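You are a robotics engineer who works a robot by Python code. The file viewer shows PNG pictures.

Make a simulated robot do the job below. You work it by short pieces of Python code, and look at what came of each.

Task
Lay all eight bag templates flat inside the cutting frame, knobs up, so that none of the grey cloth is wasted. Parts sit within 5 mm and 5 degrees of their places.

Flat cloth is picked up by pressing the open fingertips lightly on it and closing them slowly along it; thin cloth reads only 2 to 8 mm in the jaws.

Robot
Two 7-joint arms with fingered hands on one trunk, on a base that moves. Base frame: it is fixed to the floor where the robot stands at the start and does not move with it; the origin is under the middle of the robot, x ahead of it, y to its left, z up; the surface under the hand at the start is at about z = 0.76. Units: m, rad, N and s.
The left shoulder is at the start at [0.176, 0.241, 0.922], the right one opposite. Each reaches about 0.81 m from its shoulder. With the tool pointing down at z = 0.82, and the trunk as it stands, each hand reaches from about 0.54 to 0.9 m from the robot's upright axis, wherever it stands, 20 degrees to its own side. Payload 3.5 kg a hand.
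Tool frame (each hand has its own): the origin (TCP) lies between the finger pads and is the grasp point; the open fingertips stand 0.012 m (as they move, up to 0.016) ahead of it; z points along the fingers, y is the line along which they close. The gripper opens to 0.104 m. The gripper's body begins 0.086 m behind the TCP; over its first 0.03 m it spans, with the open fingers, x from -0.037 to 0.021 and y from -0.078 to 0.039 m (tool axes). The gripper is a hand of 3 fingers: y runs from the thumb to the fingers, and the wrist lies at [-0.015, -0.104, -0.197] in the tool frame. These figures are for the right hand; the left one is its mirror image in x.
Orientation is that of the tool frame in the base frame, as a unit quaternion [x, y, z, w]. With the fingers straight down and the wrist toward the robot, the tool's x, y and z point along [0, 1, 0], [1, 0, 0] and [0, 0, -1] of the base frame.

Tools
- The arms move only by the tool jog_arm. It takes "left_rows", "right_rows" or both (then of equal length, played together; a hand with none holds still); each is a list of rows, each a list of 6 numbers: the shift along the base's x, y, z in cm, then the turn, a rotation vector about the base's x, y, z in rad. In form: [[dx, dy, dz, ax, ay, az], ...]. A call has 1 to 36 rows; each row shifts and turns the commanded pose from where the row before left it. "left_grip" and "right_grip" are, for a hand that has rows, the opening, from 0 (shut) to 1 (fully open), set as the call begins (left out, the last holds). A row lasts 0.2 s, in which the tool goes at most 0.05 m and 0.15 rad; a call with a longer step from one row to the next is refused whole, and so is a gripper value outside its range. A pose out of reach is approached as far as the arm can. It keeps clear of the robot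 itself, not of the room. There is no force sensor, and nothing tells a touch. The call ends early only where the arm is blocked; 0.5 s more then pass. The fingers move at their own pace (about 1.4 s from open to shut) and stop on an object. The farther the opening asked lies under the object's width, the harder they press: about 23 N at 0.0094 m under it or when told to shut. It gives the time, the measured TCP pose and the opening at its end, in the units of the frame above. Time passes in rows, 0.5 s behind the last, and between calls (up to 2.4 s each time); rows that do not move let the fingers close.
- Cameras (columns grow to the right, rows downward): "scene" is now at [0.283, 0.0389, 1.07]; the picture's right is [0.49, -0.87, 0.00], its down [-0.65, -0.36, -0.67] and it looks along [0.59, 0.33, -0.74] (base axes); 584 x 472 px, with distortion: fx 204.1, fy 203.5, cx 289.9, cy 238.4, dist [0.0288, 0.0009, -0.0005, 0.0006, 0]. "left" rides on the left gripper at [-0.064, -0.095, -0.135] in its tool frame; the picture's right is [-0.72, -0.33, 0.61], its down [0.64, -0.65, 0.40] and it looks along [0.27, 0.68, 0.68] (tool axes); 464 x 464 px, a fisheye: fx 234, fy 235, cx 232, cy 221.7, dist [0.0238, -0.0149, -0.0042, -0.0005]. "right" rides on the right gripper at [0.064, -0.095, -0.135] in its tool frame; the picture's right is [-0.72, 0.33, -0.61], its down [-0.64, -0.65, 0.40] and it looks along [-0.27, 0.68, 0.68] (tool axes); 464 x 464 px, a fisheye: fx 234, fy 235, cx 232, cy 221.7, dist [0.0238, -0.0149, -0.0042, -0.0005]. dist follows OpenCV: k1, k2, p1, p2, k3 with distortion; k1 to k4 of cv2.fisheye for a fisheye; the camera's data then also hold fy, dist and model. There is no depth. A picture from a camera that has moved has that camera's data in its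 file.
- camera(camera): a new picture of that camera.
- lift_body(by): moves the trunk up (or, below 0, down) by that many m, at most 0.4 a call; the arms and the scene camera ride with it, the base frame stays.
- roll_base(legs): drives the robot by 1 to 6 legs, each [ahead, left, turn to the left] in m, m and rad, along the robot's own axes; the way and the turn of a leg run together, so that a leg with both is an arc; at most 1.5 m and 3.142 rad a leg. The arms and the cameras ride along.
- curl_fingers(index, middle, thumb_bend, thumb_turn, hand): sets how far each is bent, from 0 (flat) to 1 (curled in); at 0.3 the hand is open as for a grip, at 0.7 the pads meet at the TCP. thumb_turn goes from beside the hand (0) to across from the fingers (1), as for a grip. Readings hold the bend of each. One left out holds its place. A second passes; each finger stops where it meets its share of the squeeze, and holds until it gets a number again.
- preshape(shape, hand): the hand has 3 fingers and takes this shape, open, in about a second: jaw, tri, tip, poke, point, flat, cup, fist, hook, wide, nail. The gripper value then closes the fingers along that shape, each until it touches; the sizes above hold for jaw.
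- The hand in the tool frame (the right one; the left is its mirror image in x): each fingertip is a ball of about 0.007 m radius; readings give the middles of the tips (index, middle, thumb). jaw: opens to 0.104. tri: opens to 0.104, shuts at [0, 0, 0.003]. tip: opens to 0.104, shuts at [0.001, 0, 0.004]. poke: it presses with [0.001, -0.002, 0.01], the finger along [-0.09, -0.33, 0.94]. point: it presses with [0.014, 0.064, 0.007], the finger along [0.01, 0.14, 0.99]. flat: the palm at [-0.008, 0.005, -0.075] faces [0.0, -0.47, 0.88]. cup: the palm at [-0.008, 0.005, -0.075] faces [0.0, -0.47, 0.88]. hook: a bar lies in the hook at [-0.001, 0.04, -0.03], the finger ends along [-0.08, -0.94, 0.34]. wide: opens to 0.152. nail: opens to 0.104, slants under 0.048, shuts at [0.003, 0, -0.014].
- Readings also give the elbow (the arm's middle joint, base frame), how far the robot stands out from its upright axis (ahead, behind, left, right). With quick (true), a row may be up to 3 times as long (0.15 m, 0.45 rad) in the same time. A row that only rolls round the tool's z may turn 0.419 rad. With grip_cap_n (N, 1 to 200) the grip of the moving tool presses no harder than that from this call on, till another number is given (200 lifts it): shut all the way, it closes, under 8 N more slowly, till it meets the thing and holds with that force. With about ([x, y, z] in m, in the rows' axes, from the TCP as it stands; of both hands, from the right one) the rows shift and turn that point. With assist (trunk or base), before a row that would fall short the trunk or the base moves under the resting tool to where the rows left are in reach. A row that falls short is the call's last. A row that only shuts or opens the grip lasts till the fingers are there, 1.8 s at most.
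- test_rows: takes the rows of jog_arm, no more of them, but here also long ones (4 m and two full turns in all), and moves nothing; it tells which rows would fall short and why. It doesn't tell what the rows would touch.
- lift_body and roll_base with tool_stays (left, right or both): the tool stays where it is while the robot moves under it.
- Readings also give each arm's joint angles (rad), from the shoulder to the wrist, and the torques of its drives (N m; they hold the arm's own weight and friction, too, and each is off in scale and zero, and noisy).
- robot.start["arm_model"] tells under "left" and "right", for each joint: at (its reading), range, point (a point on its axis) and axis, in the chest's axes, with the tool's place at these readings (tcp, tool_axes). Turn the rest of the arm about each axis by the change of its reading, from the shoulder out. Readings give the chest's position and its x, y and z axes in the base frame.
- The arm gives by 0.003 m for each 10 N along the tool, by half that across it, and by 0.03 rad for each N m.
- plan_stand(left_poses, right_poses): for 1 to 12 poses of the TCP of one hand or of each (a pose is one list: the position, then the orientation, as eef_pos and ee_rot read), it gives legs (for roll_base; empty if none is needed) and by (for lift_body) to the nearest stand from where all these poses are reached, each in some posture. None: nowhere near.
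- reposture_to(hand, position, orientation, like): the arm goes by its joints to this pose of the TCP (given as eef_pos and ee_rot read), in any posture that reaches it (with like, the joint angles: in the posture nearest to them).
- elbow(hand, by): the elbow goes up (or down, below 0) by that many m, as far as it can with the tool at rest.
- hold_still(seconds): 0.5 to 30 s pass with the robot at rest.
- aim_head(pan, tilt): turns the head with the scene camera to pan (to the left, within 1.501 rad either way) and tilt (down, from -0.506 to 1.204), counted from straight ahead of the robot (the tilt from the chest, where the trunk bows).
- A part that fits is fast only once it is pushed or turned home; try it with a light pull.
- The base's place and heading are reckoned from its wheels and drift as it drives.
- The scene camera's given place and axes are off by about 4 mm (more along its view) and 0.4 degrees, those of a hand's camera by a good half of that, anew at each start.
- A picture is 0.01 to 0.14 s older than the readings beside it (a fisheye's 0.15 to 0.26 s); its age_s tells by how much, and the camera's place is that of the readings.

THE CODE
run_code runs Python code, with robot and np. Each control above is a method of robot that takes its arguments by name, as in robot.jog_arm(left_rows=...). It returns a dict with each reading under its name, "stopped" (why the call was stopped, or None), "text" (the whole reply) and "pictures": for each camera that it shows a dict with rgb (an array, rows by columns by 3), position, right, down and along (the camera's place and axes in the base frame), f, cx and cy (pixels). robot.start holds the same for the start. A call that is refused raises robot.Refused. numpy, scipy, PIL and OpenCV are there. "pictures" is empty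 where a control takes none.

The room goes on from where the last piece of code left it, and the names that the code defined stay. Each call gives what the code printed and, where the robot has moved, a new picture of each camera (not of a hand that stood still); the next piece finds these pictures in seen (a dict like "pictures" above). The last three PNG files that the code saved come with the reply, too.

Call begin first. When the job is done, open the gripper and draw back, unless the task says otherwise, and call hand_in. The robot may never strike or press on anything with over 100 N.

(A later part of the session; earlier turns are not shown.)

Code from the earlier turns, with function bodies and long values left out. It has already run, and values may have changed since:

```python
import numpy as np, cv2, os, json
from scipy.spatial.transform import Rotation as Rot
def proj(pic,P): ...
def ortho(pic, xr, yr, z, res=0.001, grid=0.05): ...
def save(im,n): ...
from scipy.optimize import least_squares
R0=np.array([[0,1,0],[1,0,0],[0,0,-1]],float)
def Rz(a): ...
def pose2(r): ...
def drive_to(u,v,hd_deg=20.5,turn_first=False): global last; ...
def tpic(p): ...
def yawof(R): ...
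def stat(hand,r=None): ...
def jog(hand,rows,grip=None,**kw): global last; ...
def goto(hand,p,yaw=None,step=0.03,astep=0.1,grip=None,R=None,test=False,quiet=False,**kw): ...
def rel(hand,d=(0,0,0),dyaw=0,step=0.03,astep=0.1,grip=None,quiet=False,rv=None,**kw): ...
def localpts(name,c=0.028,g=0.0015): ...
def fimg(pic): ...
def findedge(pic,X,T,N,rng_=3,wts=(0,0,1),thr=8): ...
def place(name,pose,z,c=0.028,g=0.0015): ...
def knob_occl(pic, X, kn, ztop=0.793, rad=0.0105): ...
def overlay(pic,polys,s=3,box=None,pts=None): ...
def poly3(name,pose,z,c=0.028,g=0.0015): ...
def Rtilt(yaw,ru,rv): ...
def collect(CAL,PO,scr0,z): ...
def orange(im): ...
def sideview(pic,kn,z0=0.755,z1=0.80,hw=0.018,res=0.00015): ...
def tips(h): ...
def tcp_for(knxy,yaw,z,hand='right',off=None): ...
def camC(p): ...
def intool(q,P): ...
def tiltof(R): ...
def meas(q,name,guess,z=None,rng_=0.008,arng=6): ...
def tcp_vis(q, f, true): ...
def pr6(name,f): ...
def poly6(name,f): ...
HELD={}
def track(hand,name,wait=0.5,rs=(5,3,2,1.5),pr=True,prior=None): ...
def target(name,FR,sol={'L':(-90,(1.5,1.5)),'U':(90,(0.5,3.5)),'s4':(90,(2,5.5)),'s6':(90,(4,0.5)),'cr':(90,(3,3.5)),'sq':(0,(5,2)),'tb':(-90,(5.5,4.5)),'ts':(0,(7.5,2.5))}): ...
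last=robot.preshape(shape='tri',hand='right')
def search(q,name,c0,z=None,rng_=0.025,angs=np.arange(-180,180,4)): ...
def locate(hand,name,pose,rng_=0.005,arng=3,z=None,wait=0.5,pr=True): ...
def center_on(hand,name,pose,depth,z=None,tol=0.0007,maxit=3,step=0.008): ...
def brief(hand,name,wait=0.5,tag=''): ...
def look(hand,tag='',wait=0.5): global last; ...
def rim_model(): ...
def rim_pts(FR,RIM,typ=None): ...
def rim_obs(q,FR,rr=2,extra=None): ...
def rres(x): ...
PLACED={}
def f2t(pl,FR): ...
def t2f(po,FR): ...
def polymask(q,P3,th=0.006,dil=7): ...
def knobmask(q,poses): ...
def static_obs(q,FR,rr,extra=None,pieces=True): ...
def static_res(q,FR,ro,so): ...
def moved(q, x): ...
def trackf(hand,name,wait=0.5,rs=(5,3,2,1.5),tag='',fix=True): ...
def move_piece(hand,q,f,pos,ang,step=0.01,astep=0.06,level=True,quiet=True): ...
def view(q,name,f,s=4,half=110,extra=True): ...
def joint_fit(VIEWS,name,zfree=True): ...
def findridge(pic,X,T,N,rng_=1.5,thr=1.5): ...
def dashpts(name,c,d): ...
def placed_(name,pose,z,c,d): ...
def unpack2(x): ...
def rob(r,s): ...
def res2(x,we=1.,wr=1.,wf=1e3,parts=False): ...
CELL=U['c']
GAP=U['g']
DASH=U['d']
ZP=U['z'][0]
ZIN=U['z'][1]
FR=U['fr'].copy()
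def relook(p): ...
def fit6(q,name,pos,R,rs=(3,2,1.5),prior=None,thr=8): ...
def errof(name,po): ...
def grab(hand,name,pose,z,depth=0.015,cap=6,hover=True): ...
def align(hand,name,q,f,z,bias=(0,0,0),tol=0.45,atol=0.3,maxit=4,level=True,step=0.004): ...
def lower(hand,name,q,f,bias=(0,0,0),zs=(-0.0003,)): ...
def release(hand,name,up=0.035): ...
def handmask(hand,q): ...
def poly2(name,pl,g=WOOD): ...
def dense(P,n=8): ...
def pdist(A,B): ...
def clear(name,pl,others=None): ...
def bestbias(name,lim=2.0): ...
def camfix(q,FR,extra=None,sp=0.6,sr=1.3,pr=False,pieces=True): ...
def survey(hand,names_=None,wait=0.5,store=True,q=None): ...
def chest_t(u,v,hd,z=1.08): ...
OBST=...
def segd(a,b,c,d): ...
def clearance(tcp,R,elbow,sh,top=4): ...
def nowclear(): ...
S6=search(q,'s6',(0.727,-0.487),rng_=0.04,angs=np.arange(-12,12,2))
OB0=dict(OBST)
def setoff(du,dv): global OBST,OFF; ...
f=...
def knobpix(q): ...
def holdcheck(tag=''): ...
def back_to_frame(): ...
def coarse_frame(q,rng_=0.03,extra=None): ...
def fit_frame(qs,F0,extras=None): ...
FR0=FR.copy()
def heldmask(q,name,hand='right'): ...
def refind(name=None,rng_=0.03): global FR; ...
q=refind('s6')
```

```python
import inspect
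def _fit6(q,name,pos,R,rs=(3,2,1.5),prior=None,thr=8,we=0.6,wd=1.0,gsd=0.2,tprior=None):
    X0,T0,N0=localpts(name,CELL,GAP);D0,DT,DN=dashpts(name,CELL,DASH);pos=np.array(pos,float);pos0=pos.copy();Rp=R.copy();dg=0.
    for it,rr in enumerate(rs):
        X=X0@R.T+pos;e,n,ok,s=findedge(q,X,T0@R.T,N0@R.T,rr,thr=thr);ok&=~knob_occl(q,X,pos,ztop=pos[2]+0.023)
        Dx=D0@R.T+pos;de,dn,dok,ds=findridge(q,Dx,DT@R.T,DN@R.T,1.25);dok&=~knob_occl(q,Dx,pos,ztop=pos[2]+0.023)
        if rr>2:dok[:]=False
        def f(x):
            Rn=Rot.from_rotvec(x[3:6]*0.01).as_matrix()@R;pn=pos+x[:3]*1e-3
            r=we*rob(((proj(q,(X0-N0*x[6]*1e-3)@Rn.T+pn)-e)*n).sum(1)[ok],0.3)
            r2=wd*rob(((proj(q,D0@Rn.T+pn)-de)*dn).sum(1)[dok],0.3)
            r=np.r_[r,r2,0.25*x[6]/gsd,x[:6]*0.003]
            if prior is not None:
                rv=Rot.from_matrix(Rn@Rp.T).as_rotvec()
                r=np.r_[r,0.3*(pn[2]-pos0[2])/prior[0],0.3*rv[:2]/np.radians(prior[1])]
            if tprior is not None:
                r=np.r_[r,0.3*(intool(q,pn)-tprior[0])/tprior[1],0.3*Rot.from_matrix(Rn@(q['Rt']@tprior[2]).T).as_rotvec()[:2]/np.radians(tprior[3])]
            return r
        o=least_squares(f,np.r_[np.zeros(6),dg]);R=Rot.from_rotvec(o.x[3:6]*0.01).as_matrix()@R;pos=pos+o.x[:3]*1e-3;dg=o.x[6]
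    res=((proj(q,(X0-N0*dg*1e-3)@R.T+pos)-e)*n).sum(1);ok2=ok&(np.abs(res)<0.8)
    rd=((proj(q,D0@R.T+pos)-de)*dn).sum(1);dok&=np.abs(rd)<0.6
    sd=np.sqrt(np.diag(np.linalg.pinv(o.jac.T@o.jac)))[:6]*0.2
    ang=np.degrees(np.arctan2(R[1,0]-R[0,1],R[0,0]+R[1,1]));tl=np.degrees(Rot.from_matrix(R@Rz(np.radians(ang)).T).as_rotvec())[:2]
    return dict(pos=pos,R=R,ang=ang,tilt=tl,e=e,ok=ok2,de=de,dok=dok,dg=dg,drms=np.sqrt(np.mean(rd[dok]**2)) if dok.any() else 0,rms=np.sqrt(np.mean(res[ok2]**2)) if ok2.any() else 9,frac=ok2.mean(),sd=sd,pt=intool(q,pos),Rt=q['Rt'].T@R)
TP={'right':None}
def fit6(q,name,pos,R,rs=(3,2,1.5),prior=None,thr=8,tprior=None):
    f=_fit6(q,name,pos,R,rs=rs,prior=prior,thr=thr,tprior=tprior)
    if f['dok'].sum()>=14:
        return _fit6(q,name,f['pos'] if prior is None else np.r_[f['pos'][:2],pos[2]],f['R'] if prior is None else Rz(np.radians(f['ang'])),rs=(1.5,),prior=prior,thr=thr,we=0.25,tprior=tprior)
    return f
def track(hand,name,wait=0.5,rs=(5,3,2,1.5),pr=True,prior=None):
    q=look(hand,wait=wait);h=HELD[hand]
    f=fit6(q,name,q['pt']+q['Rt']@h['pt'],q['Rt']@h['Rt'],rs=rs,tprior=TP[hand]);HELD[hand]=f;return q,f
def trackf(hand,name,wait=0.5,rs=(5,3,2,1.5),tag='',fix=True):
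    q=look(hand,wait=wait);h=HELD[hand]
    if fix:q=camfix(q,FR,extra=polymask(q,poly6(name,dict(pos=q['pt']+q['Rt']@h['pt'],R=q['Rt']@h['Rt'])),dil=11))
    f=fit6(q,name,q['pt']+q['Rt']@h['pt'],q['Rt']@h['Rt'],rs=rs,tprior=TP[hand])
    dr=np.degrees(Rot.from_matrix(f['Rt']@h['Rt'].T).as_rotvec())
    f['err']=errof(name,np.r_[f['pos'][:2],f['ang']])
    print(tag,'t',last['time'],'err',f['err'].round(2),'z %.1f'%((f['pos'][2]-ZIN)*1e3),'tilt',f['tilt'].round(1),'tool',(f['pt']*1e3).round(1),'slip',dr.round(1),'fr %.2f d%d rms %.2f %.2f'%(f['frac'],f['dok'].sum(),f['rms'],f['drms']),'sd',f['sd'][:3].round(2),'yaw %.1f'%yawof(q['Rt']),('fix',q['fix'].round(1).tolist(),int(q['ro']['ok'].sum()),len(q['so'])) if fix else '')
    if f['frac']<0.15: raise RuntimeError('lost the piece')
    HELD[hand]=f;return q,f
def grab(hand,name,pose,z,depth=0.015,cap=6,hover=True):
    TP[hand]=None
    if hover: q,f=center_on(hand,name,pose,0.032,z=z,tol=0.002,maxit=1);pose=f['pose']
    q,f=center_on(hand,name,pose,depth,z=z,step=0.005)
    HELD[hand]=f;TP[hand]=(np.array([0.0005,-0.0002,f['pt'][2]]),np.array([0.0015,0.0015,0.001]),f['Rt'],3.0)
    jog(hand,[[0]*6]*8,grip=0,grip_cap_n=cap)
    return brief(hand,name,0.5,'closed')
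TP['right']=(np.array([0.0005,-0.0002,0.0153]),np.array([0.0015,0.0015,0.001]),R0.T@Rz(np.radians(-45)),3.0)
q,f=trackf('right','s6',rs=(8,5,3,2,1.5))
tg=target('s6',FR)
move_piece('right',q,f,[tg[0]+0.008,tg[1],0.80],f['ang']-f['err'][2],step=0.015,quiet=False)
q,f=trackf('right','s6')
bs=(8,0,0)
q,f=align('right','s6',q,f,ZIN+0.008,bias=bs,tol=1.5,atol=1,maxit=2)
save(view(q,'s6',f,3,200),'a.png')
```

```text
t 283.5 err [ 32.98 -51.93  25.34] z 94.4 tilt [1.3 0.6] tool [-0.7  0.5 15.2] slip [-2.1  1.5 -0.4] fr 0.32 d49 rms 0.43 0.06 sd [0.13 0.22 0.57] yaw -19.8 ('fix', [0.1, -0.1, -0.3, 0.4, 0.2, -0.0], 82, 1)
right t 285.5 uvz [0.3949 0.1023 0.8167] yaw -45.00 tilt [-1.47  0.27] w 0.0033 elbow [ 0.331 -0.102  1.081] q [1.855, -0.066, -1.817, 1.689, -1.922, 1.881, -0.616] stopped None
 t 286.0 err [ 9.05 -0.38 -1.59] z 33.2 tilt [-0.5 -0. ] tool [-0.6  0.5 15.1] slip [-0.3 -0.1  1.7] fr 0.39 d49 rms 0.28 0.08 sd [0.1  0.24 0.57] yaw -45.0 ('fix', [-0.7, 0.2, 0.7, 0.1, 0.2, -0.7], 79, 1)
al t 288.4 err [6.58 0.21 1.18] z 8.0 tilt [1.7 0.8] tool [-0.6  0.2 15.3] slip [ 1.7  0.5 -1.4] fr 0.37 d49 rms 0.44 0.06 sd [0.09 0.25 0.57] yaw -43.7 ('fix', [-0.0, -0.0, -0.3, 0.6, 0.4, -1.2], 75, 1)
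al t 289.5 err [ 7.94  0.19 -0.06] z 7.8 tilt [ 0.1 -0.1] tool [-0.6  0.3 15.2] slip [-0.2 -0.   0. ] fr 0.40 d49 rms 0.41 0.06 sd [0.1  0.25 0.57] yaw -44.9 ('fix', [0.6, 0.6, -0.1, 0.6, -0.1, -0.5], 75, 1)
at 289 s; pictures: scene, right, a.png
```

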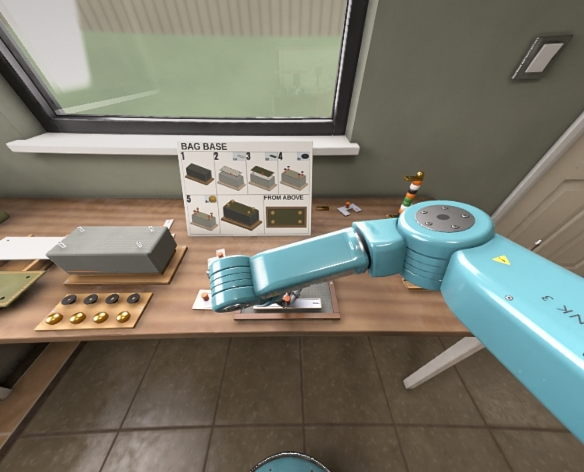

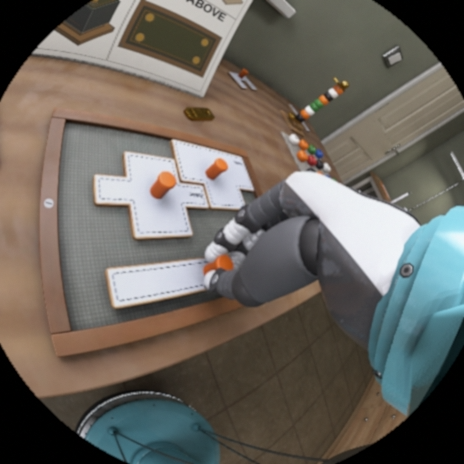

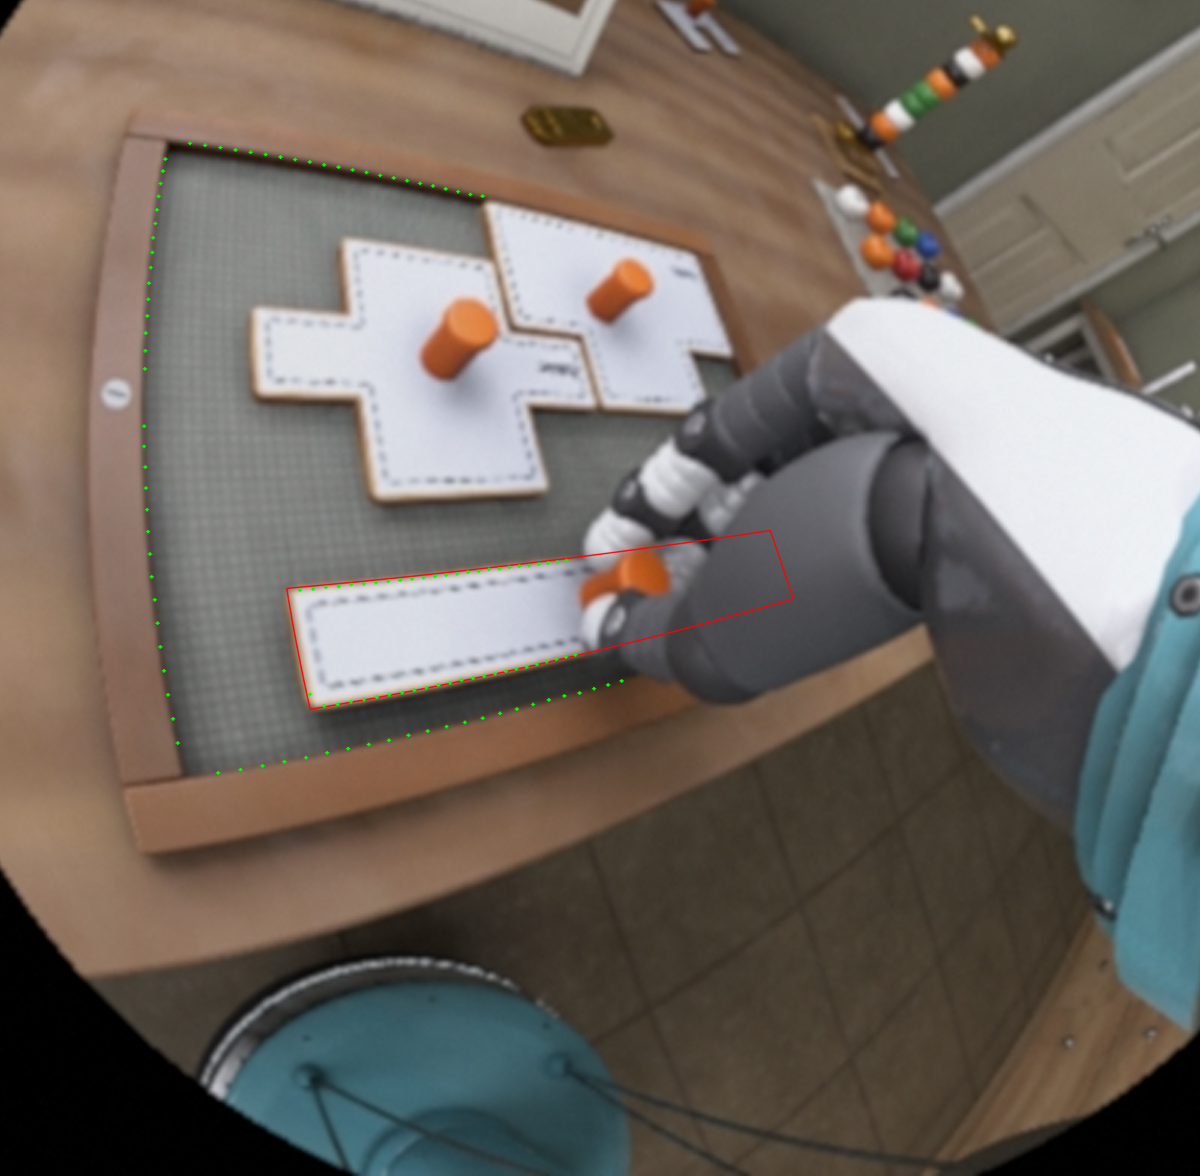

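```python
q,f=lower('right','s6',q,f,bias=bs,zs=(0.002,-0.0005))
q,out=release('right','s6',up=0.045)
V6=[q]
goto('right',(tg[0]+0.02,tg[1]-0.06,0.84),-10,quiet=True);q,out=survey('right');V6.append(q)
goto('right',(tg[0]+0.06,tg[1]-0.01,0.84),25,quiet=True);q,out=survey('right');V6.append(q)
po=f2t(PLACED['s6'],FR)
save(np.vstack([ortho(v,(po[0]-0.025,po[0]+0.025),(po[1]-0.095,po[1]+0.095),ZIN,0.00012,0)[:416,:1583] for v in V6]),'a.png')
```

```text
down t 291.0 err [ 8.54  0.35 -0.11] z 2.1 tilt [ 0.4 -1.3] tool [-0.5  0.4 14.9] slip [-0.5  1.1  0.1] fr 0.40 d49 rms 0.32 0.07 sd [0.1  0.25 0.56] yaw -45.0 ('fix', [-0.5, 0.9, -0.8, 1.1, 1.2, -0.7], 74, 1)
down t 292.4 err [ 8.18  0.51 -0.16] z 1.5 tilt [ 1.  -1.8] tool [-0.2  0.3 14.7] slip [0.2 0.7 0.1] fr 0.39 d49 rms 0.37 0.07 sd [0.1  0.25 0.56] yaw -45.0 ('fix', [0.4, 0.7, 0.2, 0.6, -0.1, -0.5], 78, 1)
open t 294.7 err [7.09 0.65 0.04] z 0.4 tilt [ 1.6 -2.2] tool [-0.6 -0.1 14.4] slip [-0.1  0.8 -0.2] fr 0.40 d47 rms 0.36 0.09 sd [0.11 0.25 0.56] yaw -45.0 ('fix', [-0.8, 1.1, -0.6, 0.9, 1.0, 0.2], 70, 1)
   cr err [0.64 0.05 0.19] z 767.9 tilt [ 0.1 -0.3] frac 1.00 dashes 65 rms 0.25 0.17 sd [0.12 0.11 0.23]
   tb err [ 0.5   0.21 -0.07] z 768.8 tilt [0.2 0.2] frac 0.96 dashes 0 rms 0.15 0.00 sd [0.28 0.35 0.39]
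   s6 err [ 7.    0.21 -0.15] z 769.6 tilt [ 0.5 -0.2] frac 0.62 dashes 64 rms 0.24 0.11 sd [0.06 0.14 0.37]
   fix [ 1.3  0.3  0.2  0.5 -1.1 -0.1] 77 1
   cr err [ 0.92  0.5  -0.09] z 767.5 tilt [ 0.4 -0. ] frac 1.00 dashes 55 rms 0.29 0.13 sd [0.16 0.05 0.25]
   tb err [-0.03  0.23 -0.19] z 768.7 tilt [0. 0.] frac 0.71 dashes 17 rms 0.19 0.11 sd [0.39 0.09 0.43]
   s6 err [ 6.98 -0.16 -0.24] z 768.7 tilt [ 0.4 -0.6] frac 0.93 dashes 98 rms 0.19 0.07 sd [0.07 0.16 0.21]
   fix [-0.4  0.4  0.   1.   0.5 -0.8] 159 1
   cr err [ 0.54  0.48 -0.12] z 768.0 tilt [-0.2 -0.1] frac 0.85 dashes 53 rms 0.29 0.11 sd [0.17 0.06 0.27]
   tb err [ 0.34  0.38 -0.57] z 768.5 tilt [ 0.2 -0. ] frac 0.45 dashes 7 rms 0.14 0.10 sd [0.3  0.12 0.32]
   s6 err [ 6.9  -0.22 -0.31] z 768.9 tilt [ 0.1 -0.6] frac 0.94 dashes 99 rms 0.20 0.07 sd [0.05 0.16 0.17]
   fix [-0.5  0.8  1.3  1.  -0.4  0.3] 153 2
at 302 s; pictures: scene, right, a.png
```

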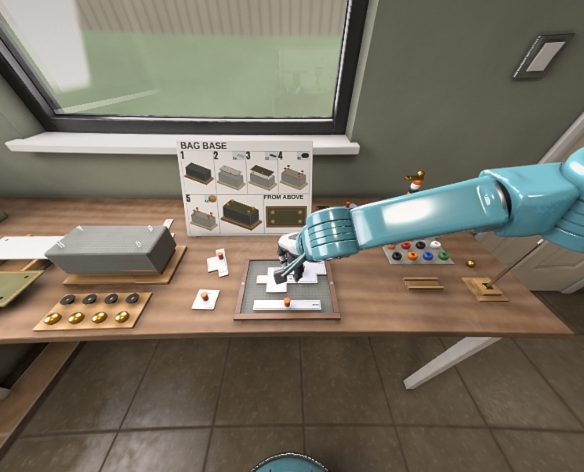

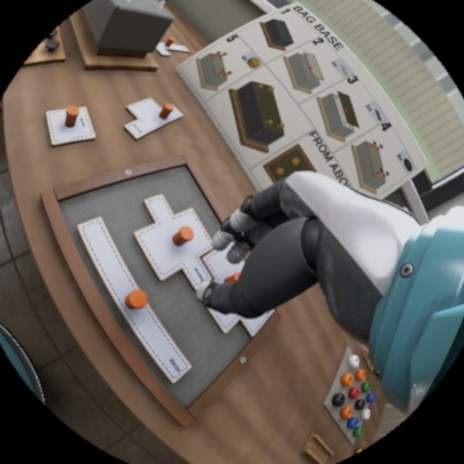

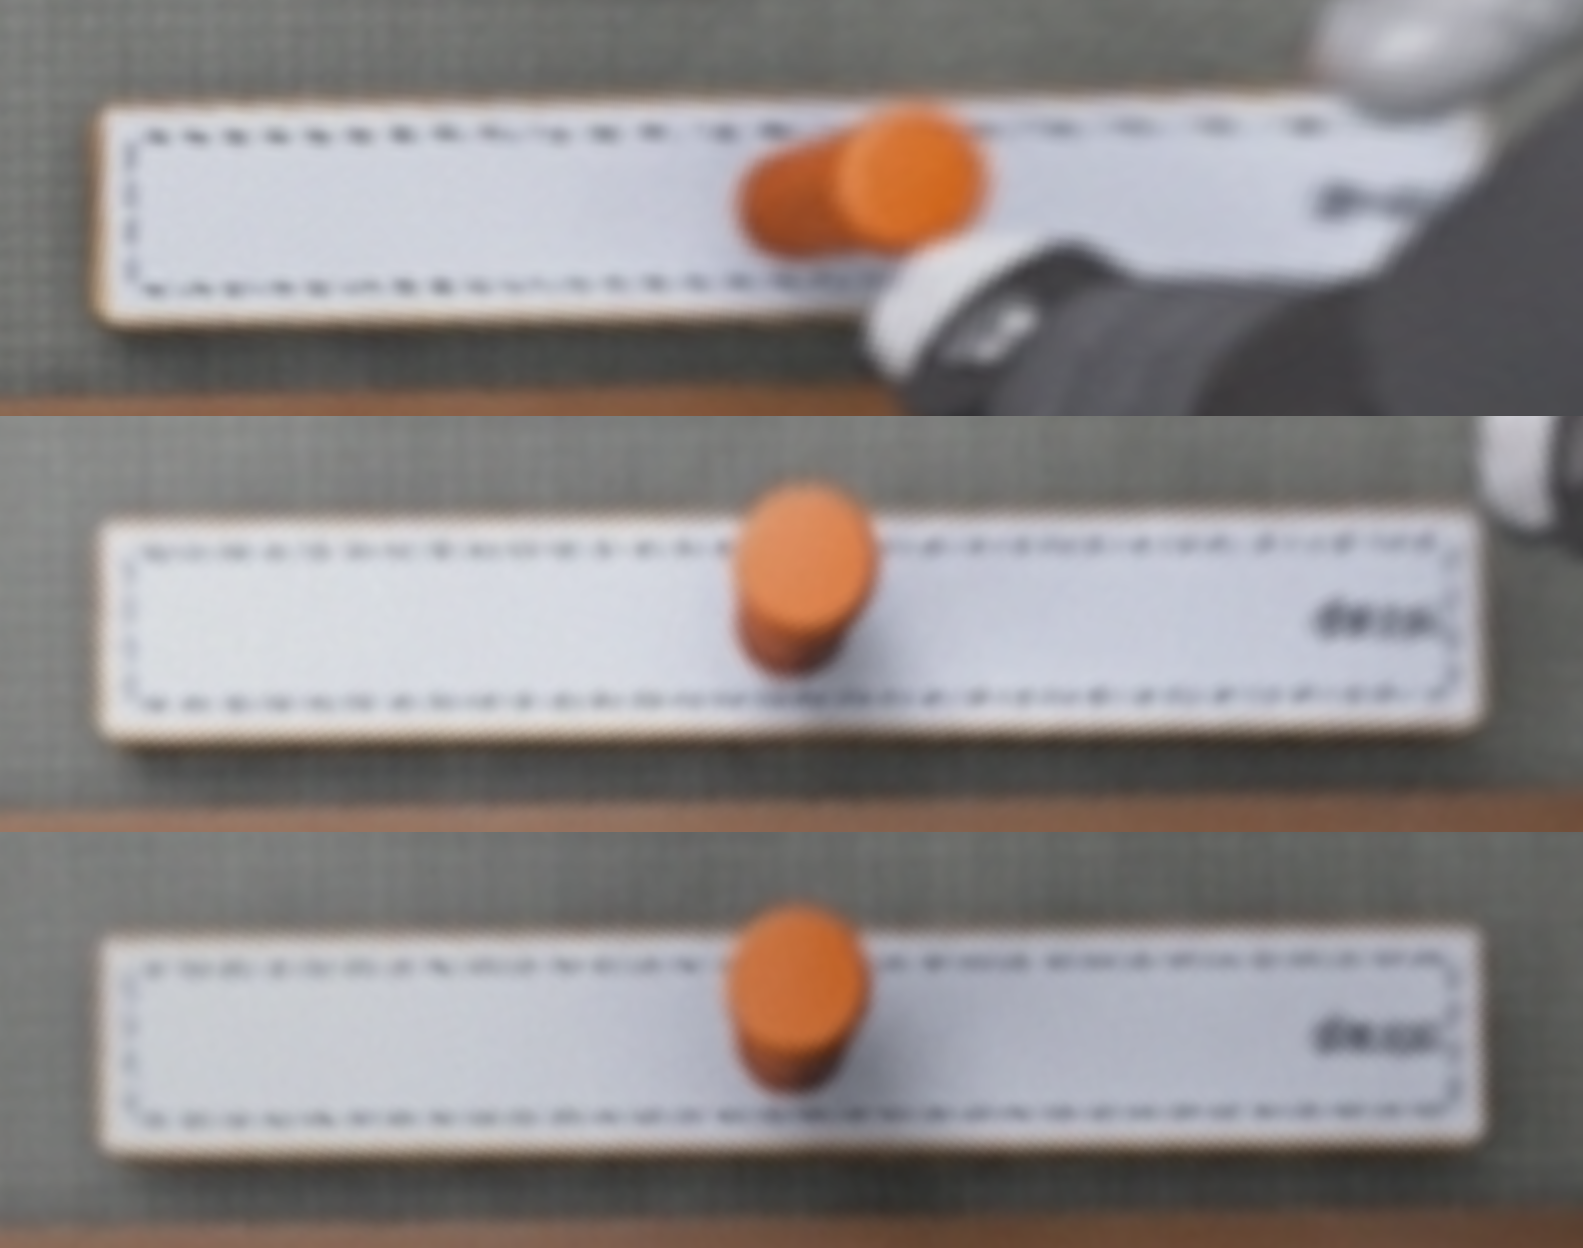

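```python
EST={'cr':[(t2f(target('cr',FR),FR)+[0.00017,0.0003,-0.05],np.array([0.1,0.1,0.06]))],'tb':[(t2f(target('tb',FR),FR)+[0.00025,0.0004,-0.05],np.array([0.15,0.15,0.1]))]}
def upd(n):
    P=np.array([e[0] for e in EST[n]]);W_=1/np.array([e[1] for e in EST[n]])**2;PLACED[n]=(P*W_).sum(0)/W_.sum(0)
for n in EST:upd(n)
def survey(hand,names_=None,wait=0.5,store=True,q=None):
    if q is None:q=look(hand,wait=wait)
    q=camfix(q,FR,pieces=False);out={}
    for n in names_ or list(PLACED):
        q2=dict(q);q2['mask']=q['mask']|knobmask(q,[f2t(v,FR) for k,v in PLACED.items() if k!=n])
        po=f2t(PLACED[n],FR)
        try:f=fit6(q2,n,[*po[:2],ZIN],Rz(np.radians(po[2])),rs=(2,1.5),prior=(0.0002,0.2))
        except Exception as e_: print('  ',n,'failed',e_);continue
        if f['frac']<0.25 or f['dok'].sum()<14: continue
        po=np.r_[f['pos'][:2],f['ang']];pl=t2f(po,FR);out[n]=(pl,f)
        sl=np.abs(q['position'][:2]-po[:2])/(q['position'][2]-ZIN)
        sd=np.r_[np.sqrt(f['sd'][:2]**2+0.15**2+(0.4*sl)**2),np.hypot(f['sd'][5]*0.57,0.08)]
        if store:
            if n in EST and (np.abs((pl-PLACED[n])[:2]*1e3)>np.maximum(3*sd[:2],0.6)).any(): print('   ',n,'seems to have moved');EST[n]=[]
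            EST.setdefault(n,[]).append((pl,sd));upd(n)
        print('  ',n,'err',errof(n,po).round(2),'z %.1f'%((f['pos'][2]-ZIN)*1e3),'frac %.2f dashes %d rms %.2f %.2f'%(f['frac'],f['dok'].sum(),f['rms'],f['drms']),'sd',sd.round(2),'mean',errof(n,f2t(PLACED[n],FR)).round(2))
    print('   fix',q['fix'].round(1),q['ro']['ok'].sum(),len(q['so']))
    return q,out
def unplace(n):
    PLACED.pop(n,None);EST.pop(n,None)
FR=fit_frame([relook(v['raw']) for v in V6],FR)
for v in V6:survey('right',q=relook(v['raw']))
po=f2t(PLACED['s6'],FR);unplace('s6')
goto('right',(po[0],po[1],0.82),42,grip=0.34)
q,f=grab('right','s6',po,ZIN)
rel('right',(0,0,0.0025),step=0.002,quiet=True)
for k in range(3):q,f=trackf('right','s6',wait=1,tag='up')
save(view(q,'s6',f,3,200),'a.png')
```

```text
frame [0.4559 0.1019 0.8127] cam dz 0.37 rms 0.47 766
   cr err [0.37 0.25 0.15] z -0.1 frac 1.00 dashes 65 rms 0.27 0.19 sd [0.27 0.25 0.12] mean [ 0.19  0.29 -0.01]
   s6 err [ 7.1  -0.08 -0.16] z 0.1 frac 0.61 dashes 64 rms 0.22 0.16 sd [0.16 0.31 0.09] mean [ 7.1  -0.08 -0.16]
   fix [ 1.6 -0.1  0.2  0.2 -1.3 -0.3] 77 1
   cr err [ 0.42  0.46 -0.15] z -0.2 frac 1.00 dashes 54 rms 0.35 0.16 sd [0.33 0.16 0.12] mean [ 0.21  0.34 -0.03]
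   tb err [ 0.04  0.24 -0.18] z 0.0 frac 0.71 dashes 17 rms 0.19 0.11 sd [0.42 0.2  0.2 ] mean [ 0.23  0.34 -0.08]
   s6 err [ 6.99 -0.01 -0.32] z 0.0 frac 0.94 dashes 98 rms 0.20 0.09 sd [0.2  0.18 0.09] mean [ 7.06 -0.03 -0.24]
   fix [-0.1  0.1 -0.   0.6  0.2 -1. ] 155 1
   cr err [ 0.29  0.42 -0.14] z -0.1 frac 0.85 dashes 54 rms 0.32 0.13 sd [0.32 0.16 0.12] mean [ 0.22  0.35 -0.05]
   s6 err [ 6.94 -0.15 -0.33] z 0.1 frac 0.94 dashes 99 rms 0.19 0.09 sd [0.19 0.18 0.09] mean [ 7.02 -0.08 -0.27]
   fix [-0.2  0.4  1.2  0.7 -0.7 -0. ] 153 2
right t 302.7 uvz [0.3895 0.0984 0.8221] yaw 42.21 tilt [0.16 0.03] w 0.0348 elbow [ 0.32  -0.248  1.112] q [1.988, 0.422, -1.95, 2.103, -2.25, 0.915, -1.888] stopped None
s6 pos [0.3931 0.1012 0.7689] ang -89.36 tilt [-0.03  0.14] rms 0.22 frac 0.85 sd [0.25 0.17 0.41 0.16 0.15 0.1 ] in tool [-1.61  3.64 54.52]
   tcp [0.3894 0.0999 0.8234] yaw 42.19 tilt [0.1  0.07]
s6 pos [0.3923 0.1009 0.7695] ang -89.27 tilt [-0.06  0.07] rms 0.23 frac 0.84 sd [0.1  0.12 0.15 0.16 0.14 0.1 ] in tool [ 2.53 -1.82 30.77]
   tcp [0.3954 0.1003 0.8002] yaw 42.23 tilt [0.06 0.1 ]
s6 pos [0.3924 0.1009 0.7693] ang -89.28 tilt [-0.07  0.09] rms 0.23 frac 0.84 sd [0.11 0.12 0.16 0.16 0.14 0.1 ] in tool [ 2.51 -1.79 31.06]
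   tcp [0.3955 0.1002 0.8004] yaw 42.23 tilt [0.06 0.09]
s6 pos [0.3925 0.1002 0.7683] ang -89.40 tilt [-0.05  0.05] rms 0.24 frac 0.68 sd [0.11 0.13 0.14 0.16 0.13 0.11] in tool [ 0.76 -1.16 14.74]
   tcp [0.3939 0.1004 0.783 ] yaw 42.11 tilt [0.09 0.07]
s6 pos [0.3929 0.1007 0.769 ] ang -89.44 tilt [-0.05  0.  ] rms 0.24 frac 0.68 sd [0.11 0.13 0.14 0.16 0.14 0.12] in tool [-0.24  0.1  13.98]
   tcp [0.3927 0.1007 0.783 ] yaw 42.12 tilt [0.17 0.14]
s6 pos [0.3927 0.101  0.7685] ang -89.43 tilt [-0.05  0.06] rms 0.26 frac 0.70 sd [0.1  0.13 0.14 0.16 0.14 0.12] in tool [ 0.5   0.74 16.16]
   tcp [0.3925 0.1001 0.7847] yaw 42.10 tilt [0.14 0.13]
closed t 312.6 pos [0.392  0.1002 0.7688] ang -89.14 tilt [-0.6  0.4] tool [ 0.4 -0.3 15.8] slip [ 0.6 -0.2 -0.3] fr 0.79 rms 0.26 w 0.0042 [[8.7, 9.3], [-9.5, 7.7], [0.5, -12.5]]
up t 314.3 err [ 5.93 -1.33  0.61] z 2.6 tilt [-1.2  1.1] tool [ 0.4 -0.5 15.5] slip [ 1.1  0.2 -0.6] fr 0.77 d84 rms 0.24 0.07 sd [0.14 0.28 0.18] yaw 42.1 ('fix', [-0.2, 0.8, 0.6, 1.3, -0.6, -0.6], 131, 2)
up t 315.3 err [ 6.02 -1.18  0.67] z 2.4 tilt [-1.1  1. ] tool [ 0.4 -0.4 15.7] slip [-0.2 -0.1 -0.1] fr 0.79 d83 rms 0.25 0.06 sd [0.14 0.28 0.18] yaw 42.1 ('fix', [-0.1, 0.9, 0.5, 1.3, -0.7, -0.8], 123, 2)
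up t 316.3 err [ 5.78 -0.79  0.9 ] z 2.5 tilt [-0.4  0.7] tool [ 0.9 -0.3 15.7] slip [-0.7  0.3 -0.2] fr 0.76 d84 rms 0.24 0.06 sd [0.13 0.28 0.17] yaw 42.1 ('fix', [-0.1, 0.8, 0.5, 1.3, -0.6, -0.8], 130, 2)
at 316 s; pictures: scene, right, a.png
```

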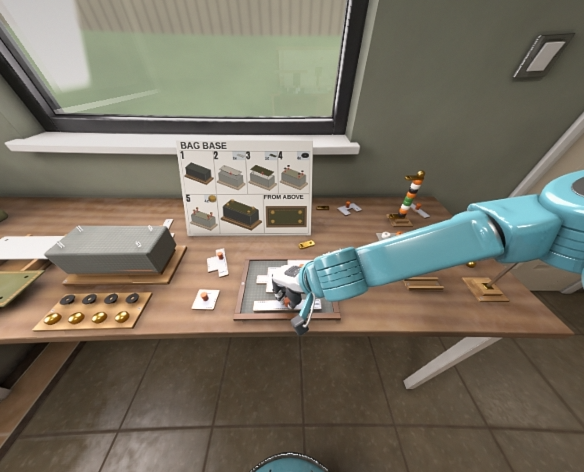

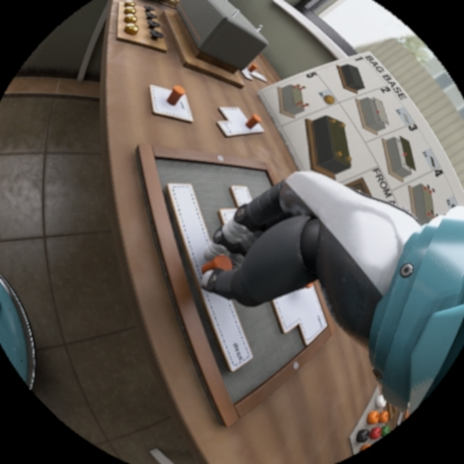

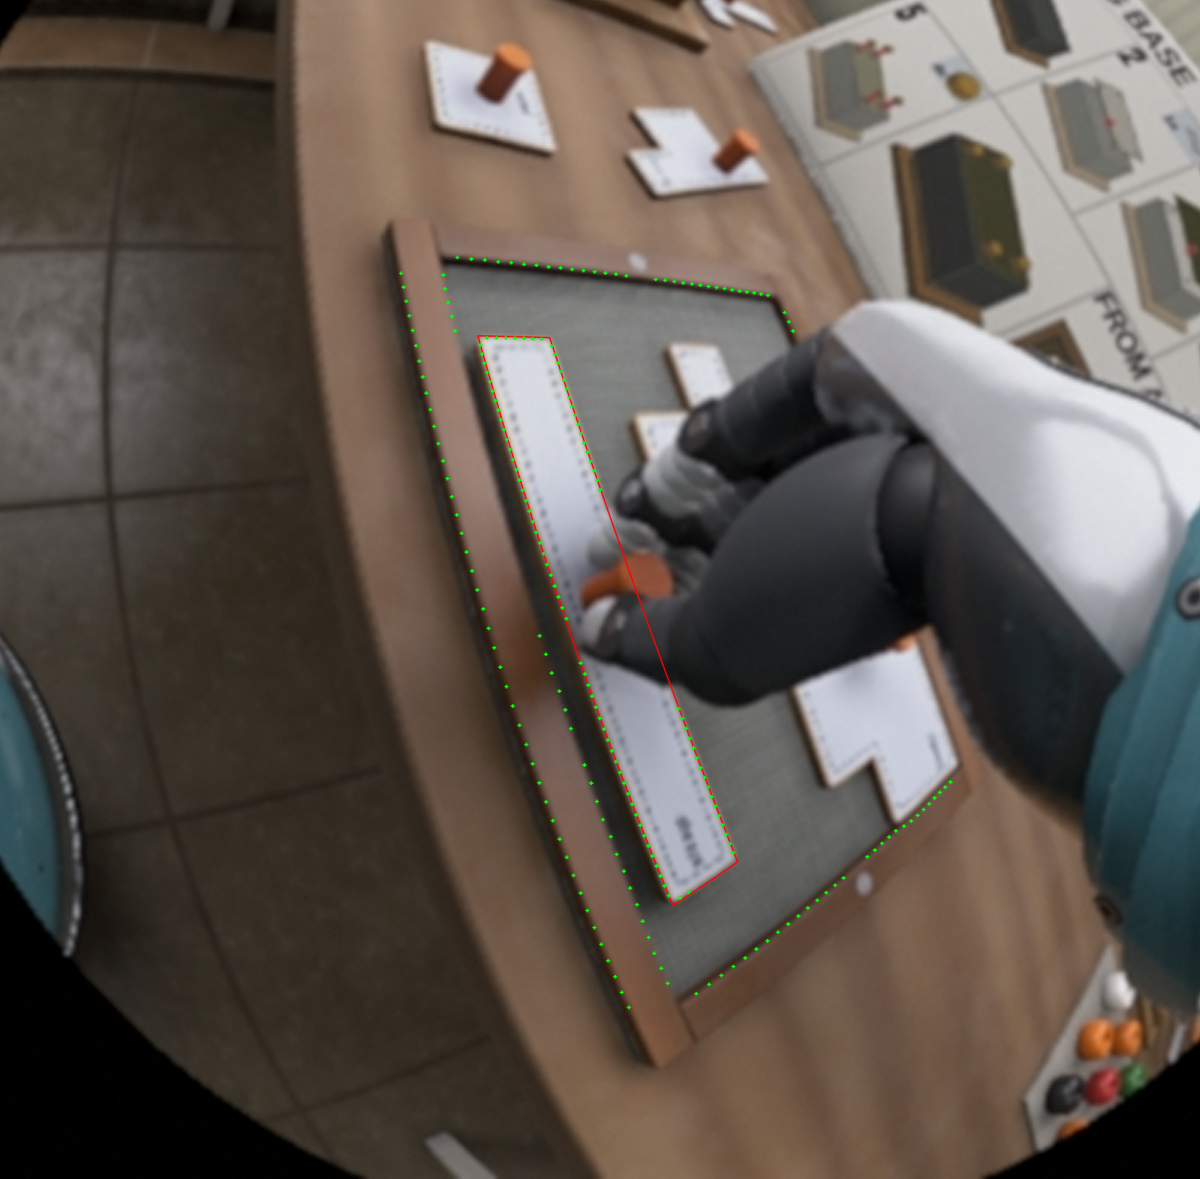

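```python
q,f=align('right','s6',q,f,ZIN+0.0018,bias=(1.5,0,0),tol=0.8,atol=0.4,maxit=2)
q,f=align('right','s6',q,f,ZIN+0.0015,bias=(-0.2,0,0),tol=0.45,atol=0.25,maxit=4)
q,f=lower('right','s6',q,f,bias=(-0.3,0,0))
```

```text
al t 317.6 err [1.46 0.58 0.02] z 2.4 tilt [-0.3  0. ] tool [ 1.  -0.3 15.7] slip [ 0.1 -0.1  0.1] fr 0.76 d85 rms 0.25 0.07 sd [0.13 0.29 0.17] yaw 41.3 ('fix', [-0.3, -0.1, -0.7, 0.1, 0.4, -1.2], 116, 2)
al t 318.6 err [-0.71  0.6  -0.01] z 1.3 tilt [-0.3  0.1] tool [ 1.  -0.2 15.6] slip [0.1 0.  0. ] fr 0.80 d84 rms 0.20 0.06 sd [0.13 0.28 0.17] yaw 41.3 ('fix', [-1.1, 1.0, -0.6, 1.2, 0.4, -0.2], 108, 2)
al t 319.6 err [0.45 0.67 0.  ] z 1.4 tilt [-0.4  0.1] tool [ 1.  -0.2 15.6] slip [-0.1 -0.  -0. ] fr 0.77 d84 rms 0.22 0.06 sd [0.13 0.28 0.17] yaw 41.3 ('fix', [-0.5, 0.3, 0.4, 0.6, -0.6, -0.9], 108, 2)
al t 320.6 err [-0.62 -0.42 -0.  ] z 1.2 tilt [-0.3  0.1] tool [ 1.  -0.3 15.6] slip [0. 0. 0.] fr 0.80 d84 rms 0.20 0.06 sd [0.13 0.28 0.17] yaw 41.3 ('fix', [-1.1, 0.1, -0.3, -0.1, 0.1, -0.5], 111, 2)
down t 321.7 err [ 0.36 -0.41 -0.18] z 0.4 tilt [-0.4  0.3] tool [ 1.1 -0.3 15.7] slip [0.2 0.  0.2] fr 0.82 d85 rms 0.21 0.06 sd [0.14 0.28 0.17] yaw 41.3 ('fix', [-0.3, 1.2, 0.4, 0.9, -0.8, 1.0], 106, 2)
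at 322 s; pictures: scene, right
```

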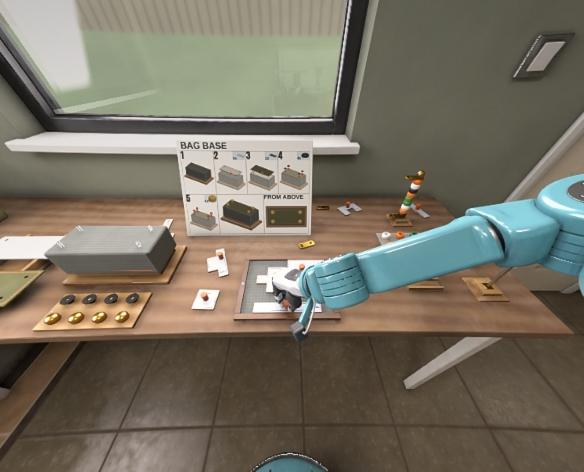

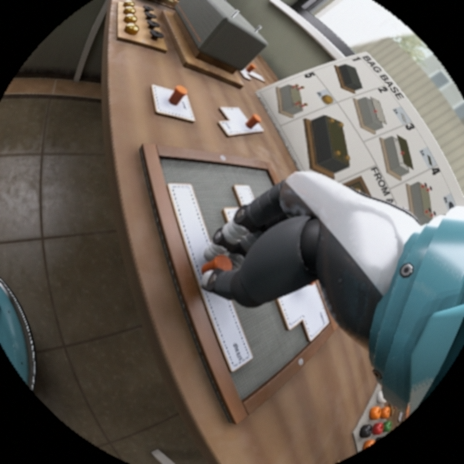

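```python
def nudge(hand,name,q,f,bias,tol=0.3,maxit=4,dz=-0.0002):
    for it in range(maxit):
        e=f['err']-np.array(bias)
        if np.abs(e[:2]).max()<tol and abs(e[2])<0.3:break
        d=np.r_[np.where(np.abs(e[:2])<tol*0.6,0,-e[:2]*0.6e-3),np.clip(ZIN+dz-f['pos'][2],-0.0006,0.0003)]
        rel(hand,d,dyaw=-e[2]*0.7 if abs(e[2])>0.2 else 0,quiet=True)
        q,f=trackf(hand,name,tag='nudge')
    return q,f
q,f=nudge('right','s6',q,f,(-0.25,-0.1,0),tol=0.35)
```

```text
nudge t 322.5 err [ 0.35 -0.48 -0.15] z 0.4 tilt [-0.4  0.3] tool [ 1.1 -0.4 15.6] slip [-0.  0. -0.] fr 0.80 d85 rms 0.19 0.06 sd [0.13 0.28 0.17] yaw 41.2 ('fix', [-0.3, 1.2, 0.4, 0.9, -0.8, 0.9], 110, 2)
nudge t 323.4 err [ 0.38  0.36 -0.27] z 0.2 tilt [-0.5  0.1] tool [ 0.9 -0.5 15.4] slip [-0.1 -0.   0.1] fr 0.82 d84 rms 0.22 0.06 sd [0.14 0.28 0.18] yaw 41.2 ('fix', [-0.3, -0.6, 1.1, -0.2, -0.9, -1.2], 107, 2)
nudge t 324.5 err [-0.    0.39 -0.24] z 0.1 tilt [-0.3  0.1] tool [ 0.8 -0.6 15.1] slip [-0.1  0.1 -0. ] fr 0.81 d84 rms 0.20 0.05 sd [0.13 0.28 0.17] yaw 41.2 ('fix', [-0.3, -0.5, 1.0, -0.2, -1.0, -1.3], 106, 2)
nudge t 325.5 err [-0.27  0.48 -0.34] z 0.3 tilt [-0.5  0.2] tool [ 0.9 -0.4 15. ] slip [ 0.3 -0.1  0.1] fr 0.81 d83 rms 0.21 0.06 sd [0.14 0.28 0.17] yaw 41.3 ('fix', [0.0, -0.4, -0.3, -0.1, -0.3, -1.9], 105, 2)
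at 325 s; pictures: scene
```

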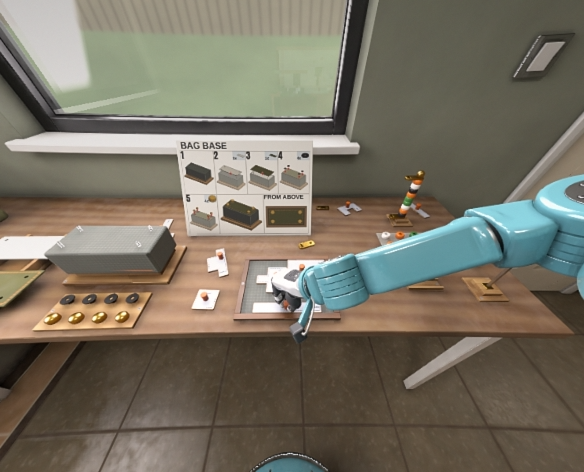

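```python
q,out=release('right','s6',up=0.04)
goto('right',(tg[0]+0.06,tg[1]-0.04,0.83),0,quiet=True);q,out=survey('right')
def frameview(q,name='a.png',res=0.00022): save(ortho(q,(FR[0]-0.105,FR[0]+0.105),(FR[1]-0.135,FR[1]+0.135),ZIN,res,0),name)
frameview(q)
for n in PLACED:print(n,clear(n,PLACED[n]))
```

```text
open t 327.7 err [-0.85  0.36 -0.44] z -0.0 tilt [-0.4 -0.1] tool [ 1.  -0.7 13.9] slip [-0.4 -0.1  0.1] fr 0.73 d76 rms 0.21 0.08 sd [0.15 0.29 0.19] yaw 41.2 ('fix', [-0.6, 0.4, 0.1, 0.5, -0.2, -0.7], 105, 2)
   s6 err [-0.75  0.16 -0.22] z -0.1 frac 0.87 dashes 87 rms 0.14 0.11 sd [0.29 0.2  0.12] mean [-0.75  0.16 -0.22]
   fix [-0.8  0.4 -0.6  0.4  0.7 -0.2] 117 2
   cr err [ 0.21  0.44 -0.08] z -0.1 frac 1.00 dashes 75 rms 0.27 0.11 sd [0.29 0.16 0.11] mean [ 0.22  0.37 -0.05]
   tb err [ 0.41  0.38 -0.14] z -0.1 frac 0.48 dashes 31 rms 0.17 0.19 sd [0.35 0.2  0.16] mean [ 0.25  0.35 -0.09]
   s6 err [-0.83  0.31 -0.24] z 0.3 frac 0.95 dashes 100 rms 0.15 0.15 sd [0.17 0.18 0.09] mean [-0.81  0.24 -0.24]
   fix [-0.1  0.7 -0.3  0.9  0.6 -0.1] 86 1
cr {'tb': 1.76}
tb {'wu': 1.19, 'wv': 1.49, 'cr': 1.76}
s6 {'wu': 0.35}
at 332 s; pictures: scene, right, a.png
```

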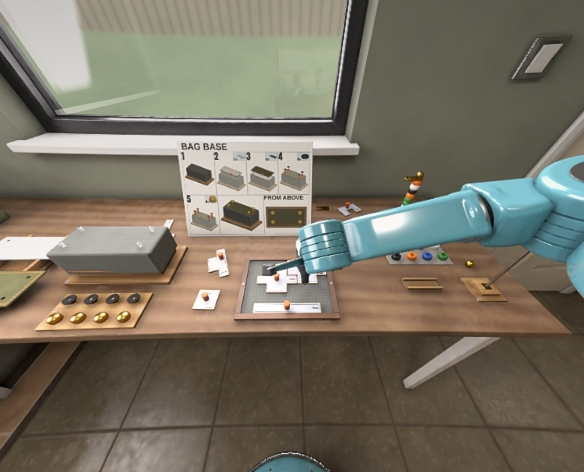

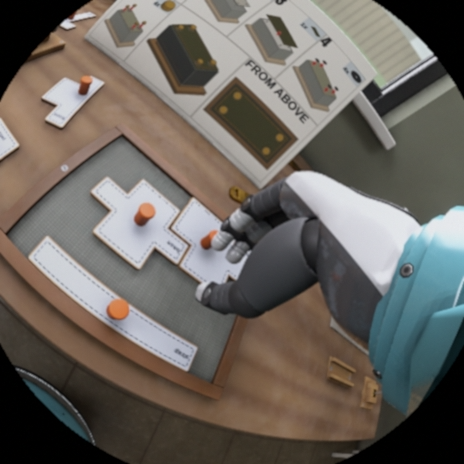

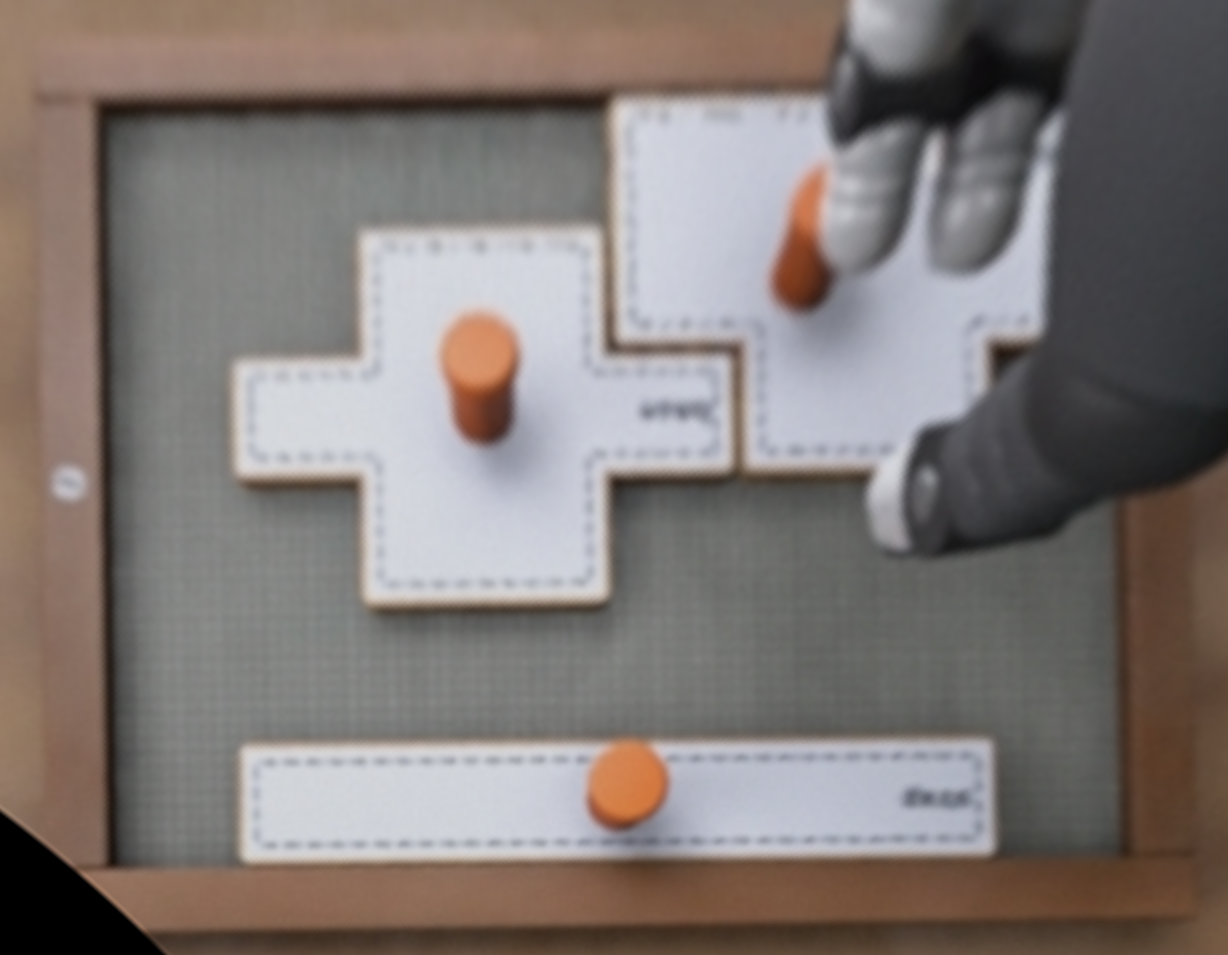

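```python
rel('right',(0,0,0.06),quiet=True)
goto('right',(0.42,-0.05,1.06),0,grip=0.34);nowclear()
r=drive_to(-0.08,-0.73,20.5)
r=drive_to(0.09,-0.735,20.5+42,turn_first=True)
stat('right')
goto('right',(0.70,-0.50,0.98),45,step=0.025);nowclear()
q=look('right')
S4=search(q,'s4',(0.805,-0.41),rng_=0.05,angs=np.arange(0,30,2));print(S4)
setoff(S4[1][0]-0.802,S4[1][1]+0.407)
pts=np.array([[0.444,-0.417,0.94],[0.732,-0.309,0.9485],[0.732,-0.309,0.78]])+OFF
save(overlay(q,[poly3('s4',S4[1],ZP,CELL,GAP)],s=3,pts=proj(q,pts)),'a.png')
```

```text
right t 334.8 uvz [ 0.4172 -0.053   1.0587] yaw -0.04 tilt [ 0.29 -0.22] w 0.0345 elbow [ 0.237 -0.333  1.202] q [2.365, 0.756, -1.559, 2.098, -1.662, 1.56, -1.792] stopped None
  clear [(0.269, 'upper', 'stick'), (0.279, 'fore', 'stick'), (0.315, 'fing', 'boardR'), (0.338, 'fing', 'tab')]
drive [[-0.005824051694279539, -0.8225646308762881, 0]] None [0.1767, -0.7221, 0.354] [-0.087 -0.738]
drive [[0, 0, 0.7368307824964561], [0.13399158129856806, -0.11626971345857218, 0]] None [0.3485, -0.6638, 1.06] [ 0.094 -0.744]
right t 343.0 uvz [ 0.5663 -0.5345  1.0585] yaw 39.95 tilt [0.16 0.03] w 0.0345 elbow [ 0.607 -0.863  1.206] q [2.365, 0.754, -1.559, 2.096, -1.662, 1.562, -1.792] stopped None
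right t 345.5 uvz [ 0.6999 -0.4994  0.9804] yaw 45.01 tilt [ 0.19 -0.12] w 0.0345 elbow [ 0.63  -0.864  1.144] q [2.105, 0.805, -1.646, 1.742, -1.855, 1.25, -2.222] stopped None
  clear [(0.146, 'fing', 'tower'), (0.152, 'fing', 'tab'), (0.176, 'palm', 'wall'), (0.178, 'fing', 'wall')]
(np.float32(44.02267), array([ 0.817, -0.41 , 16.   ]))
at 346 s; pictures: scene, right, left, a.png
```

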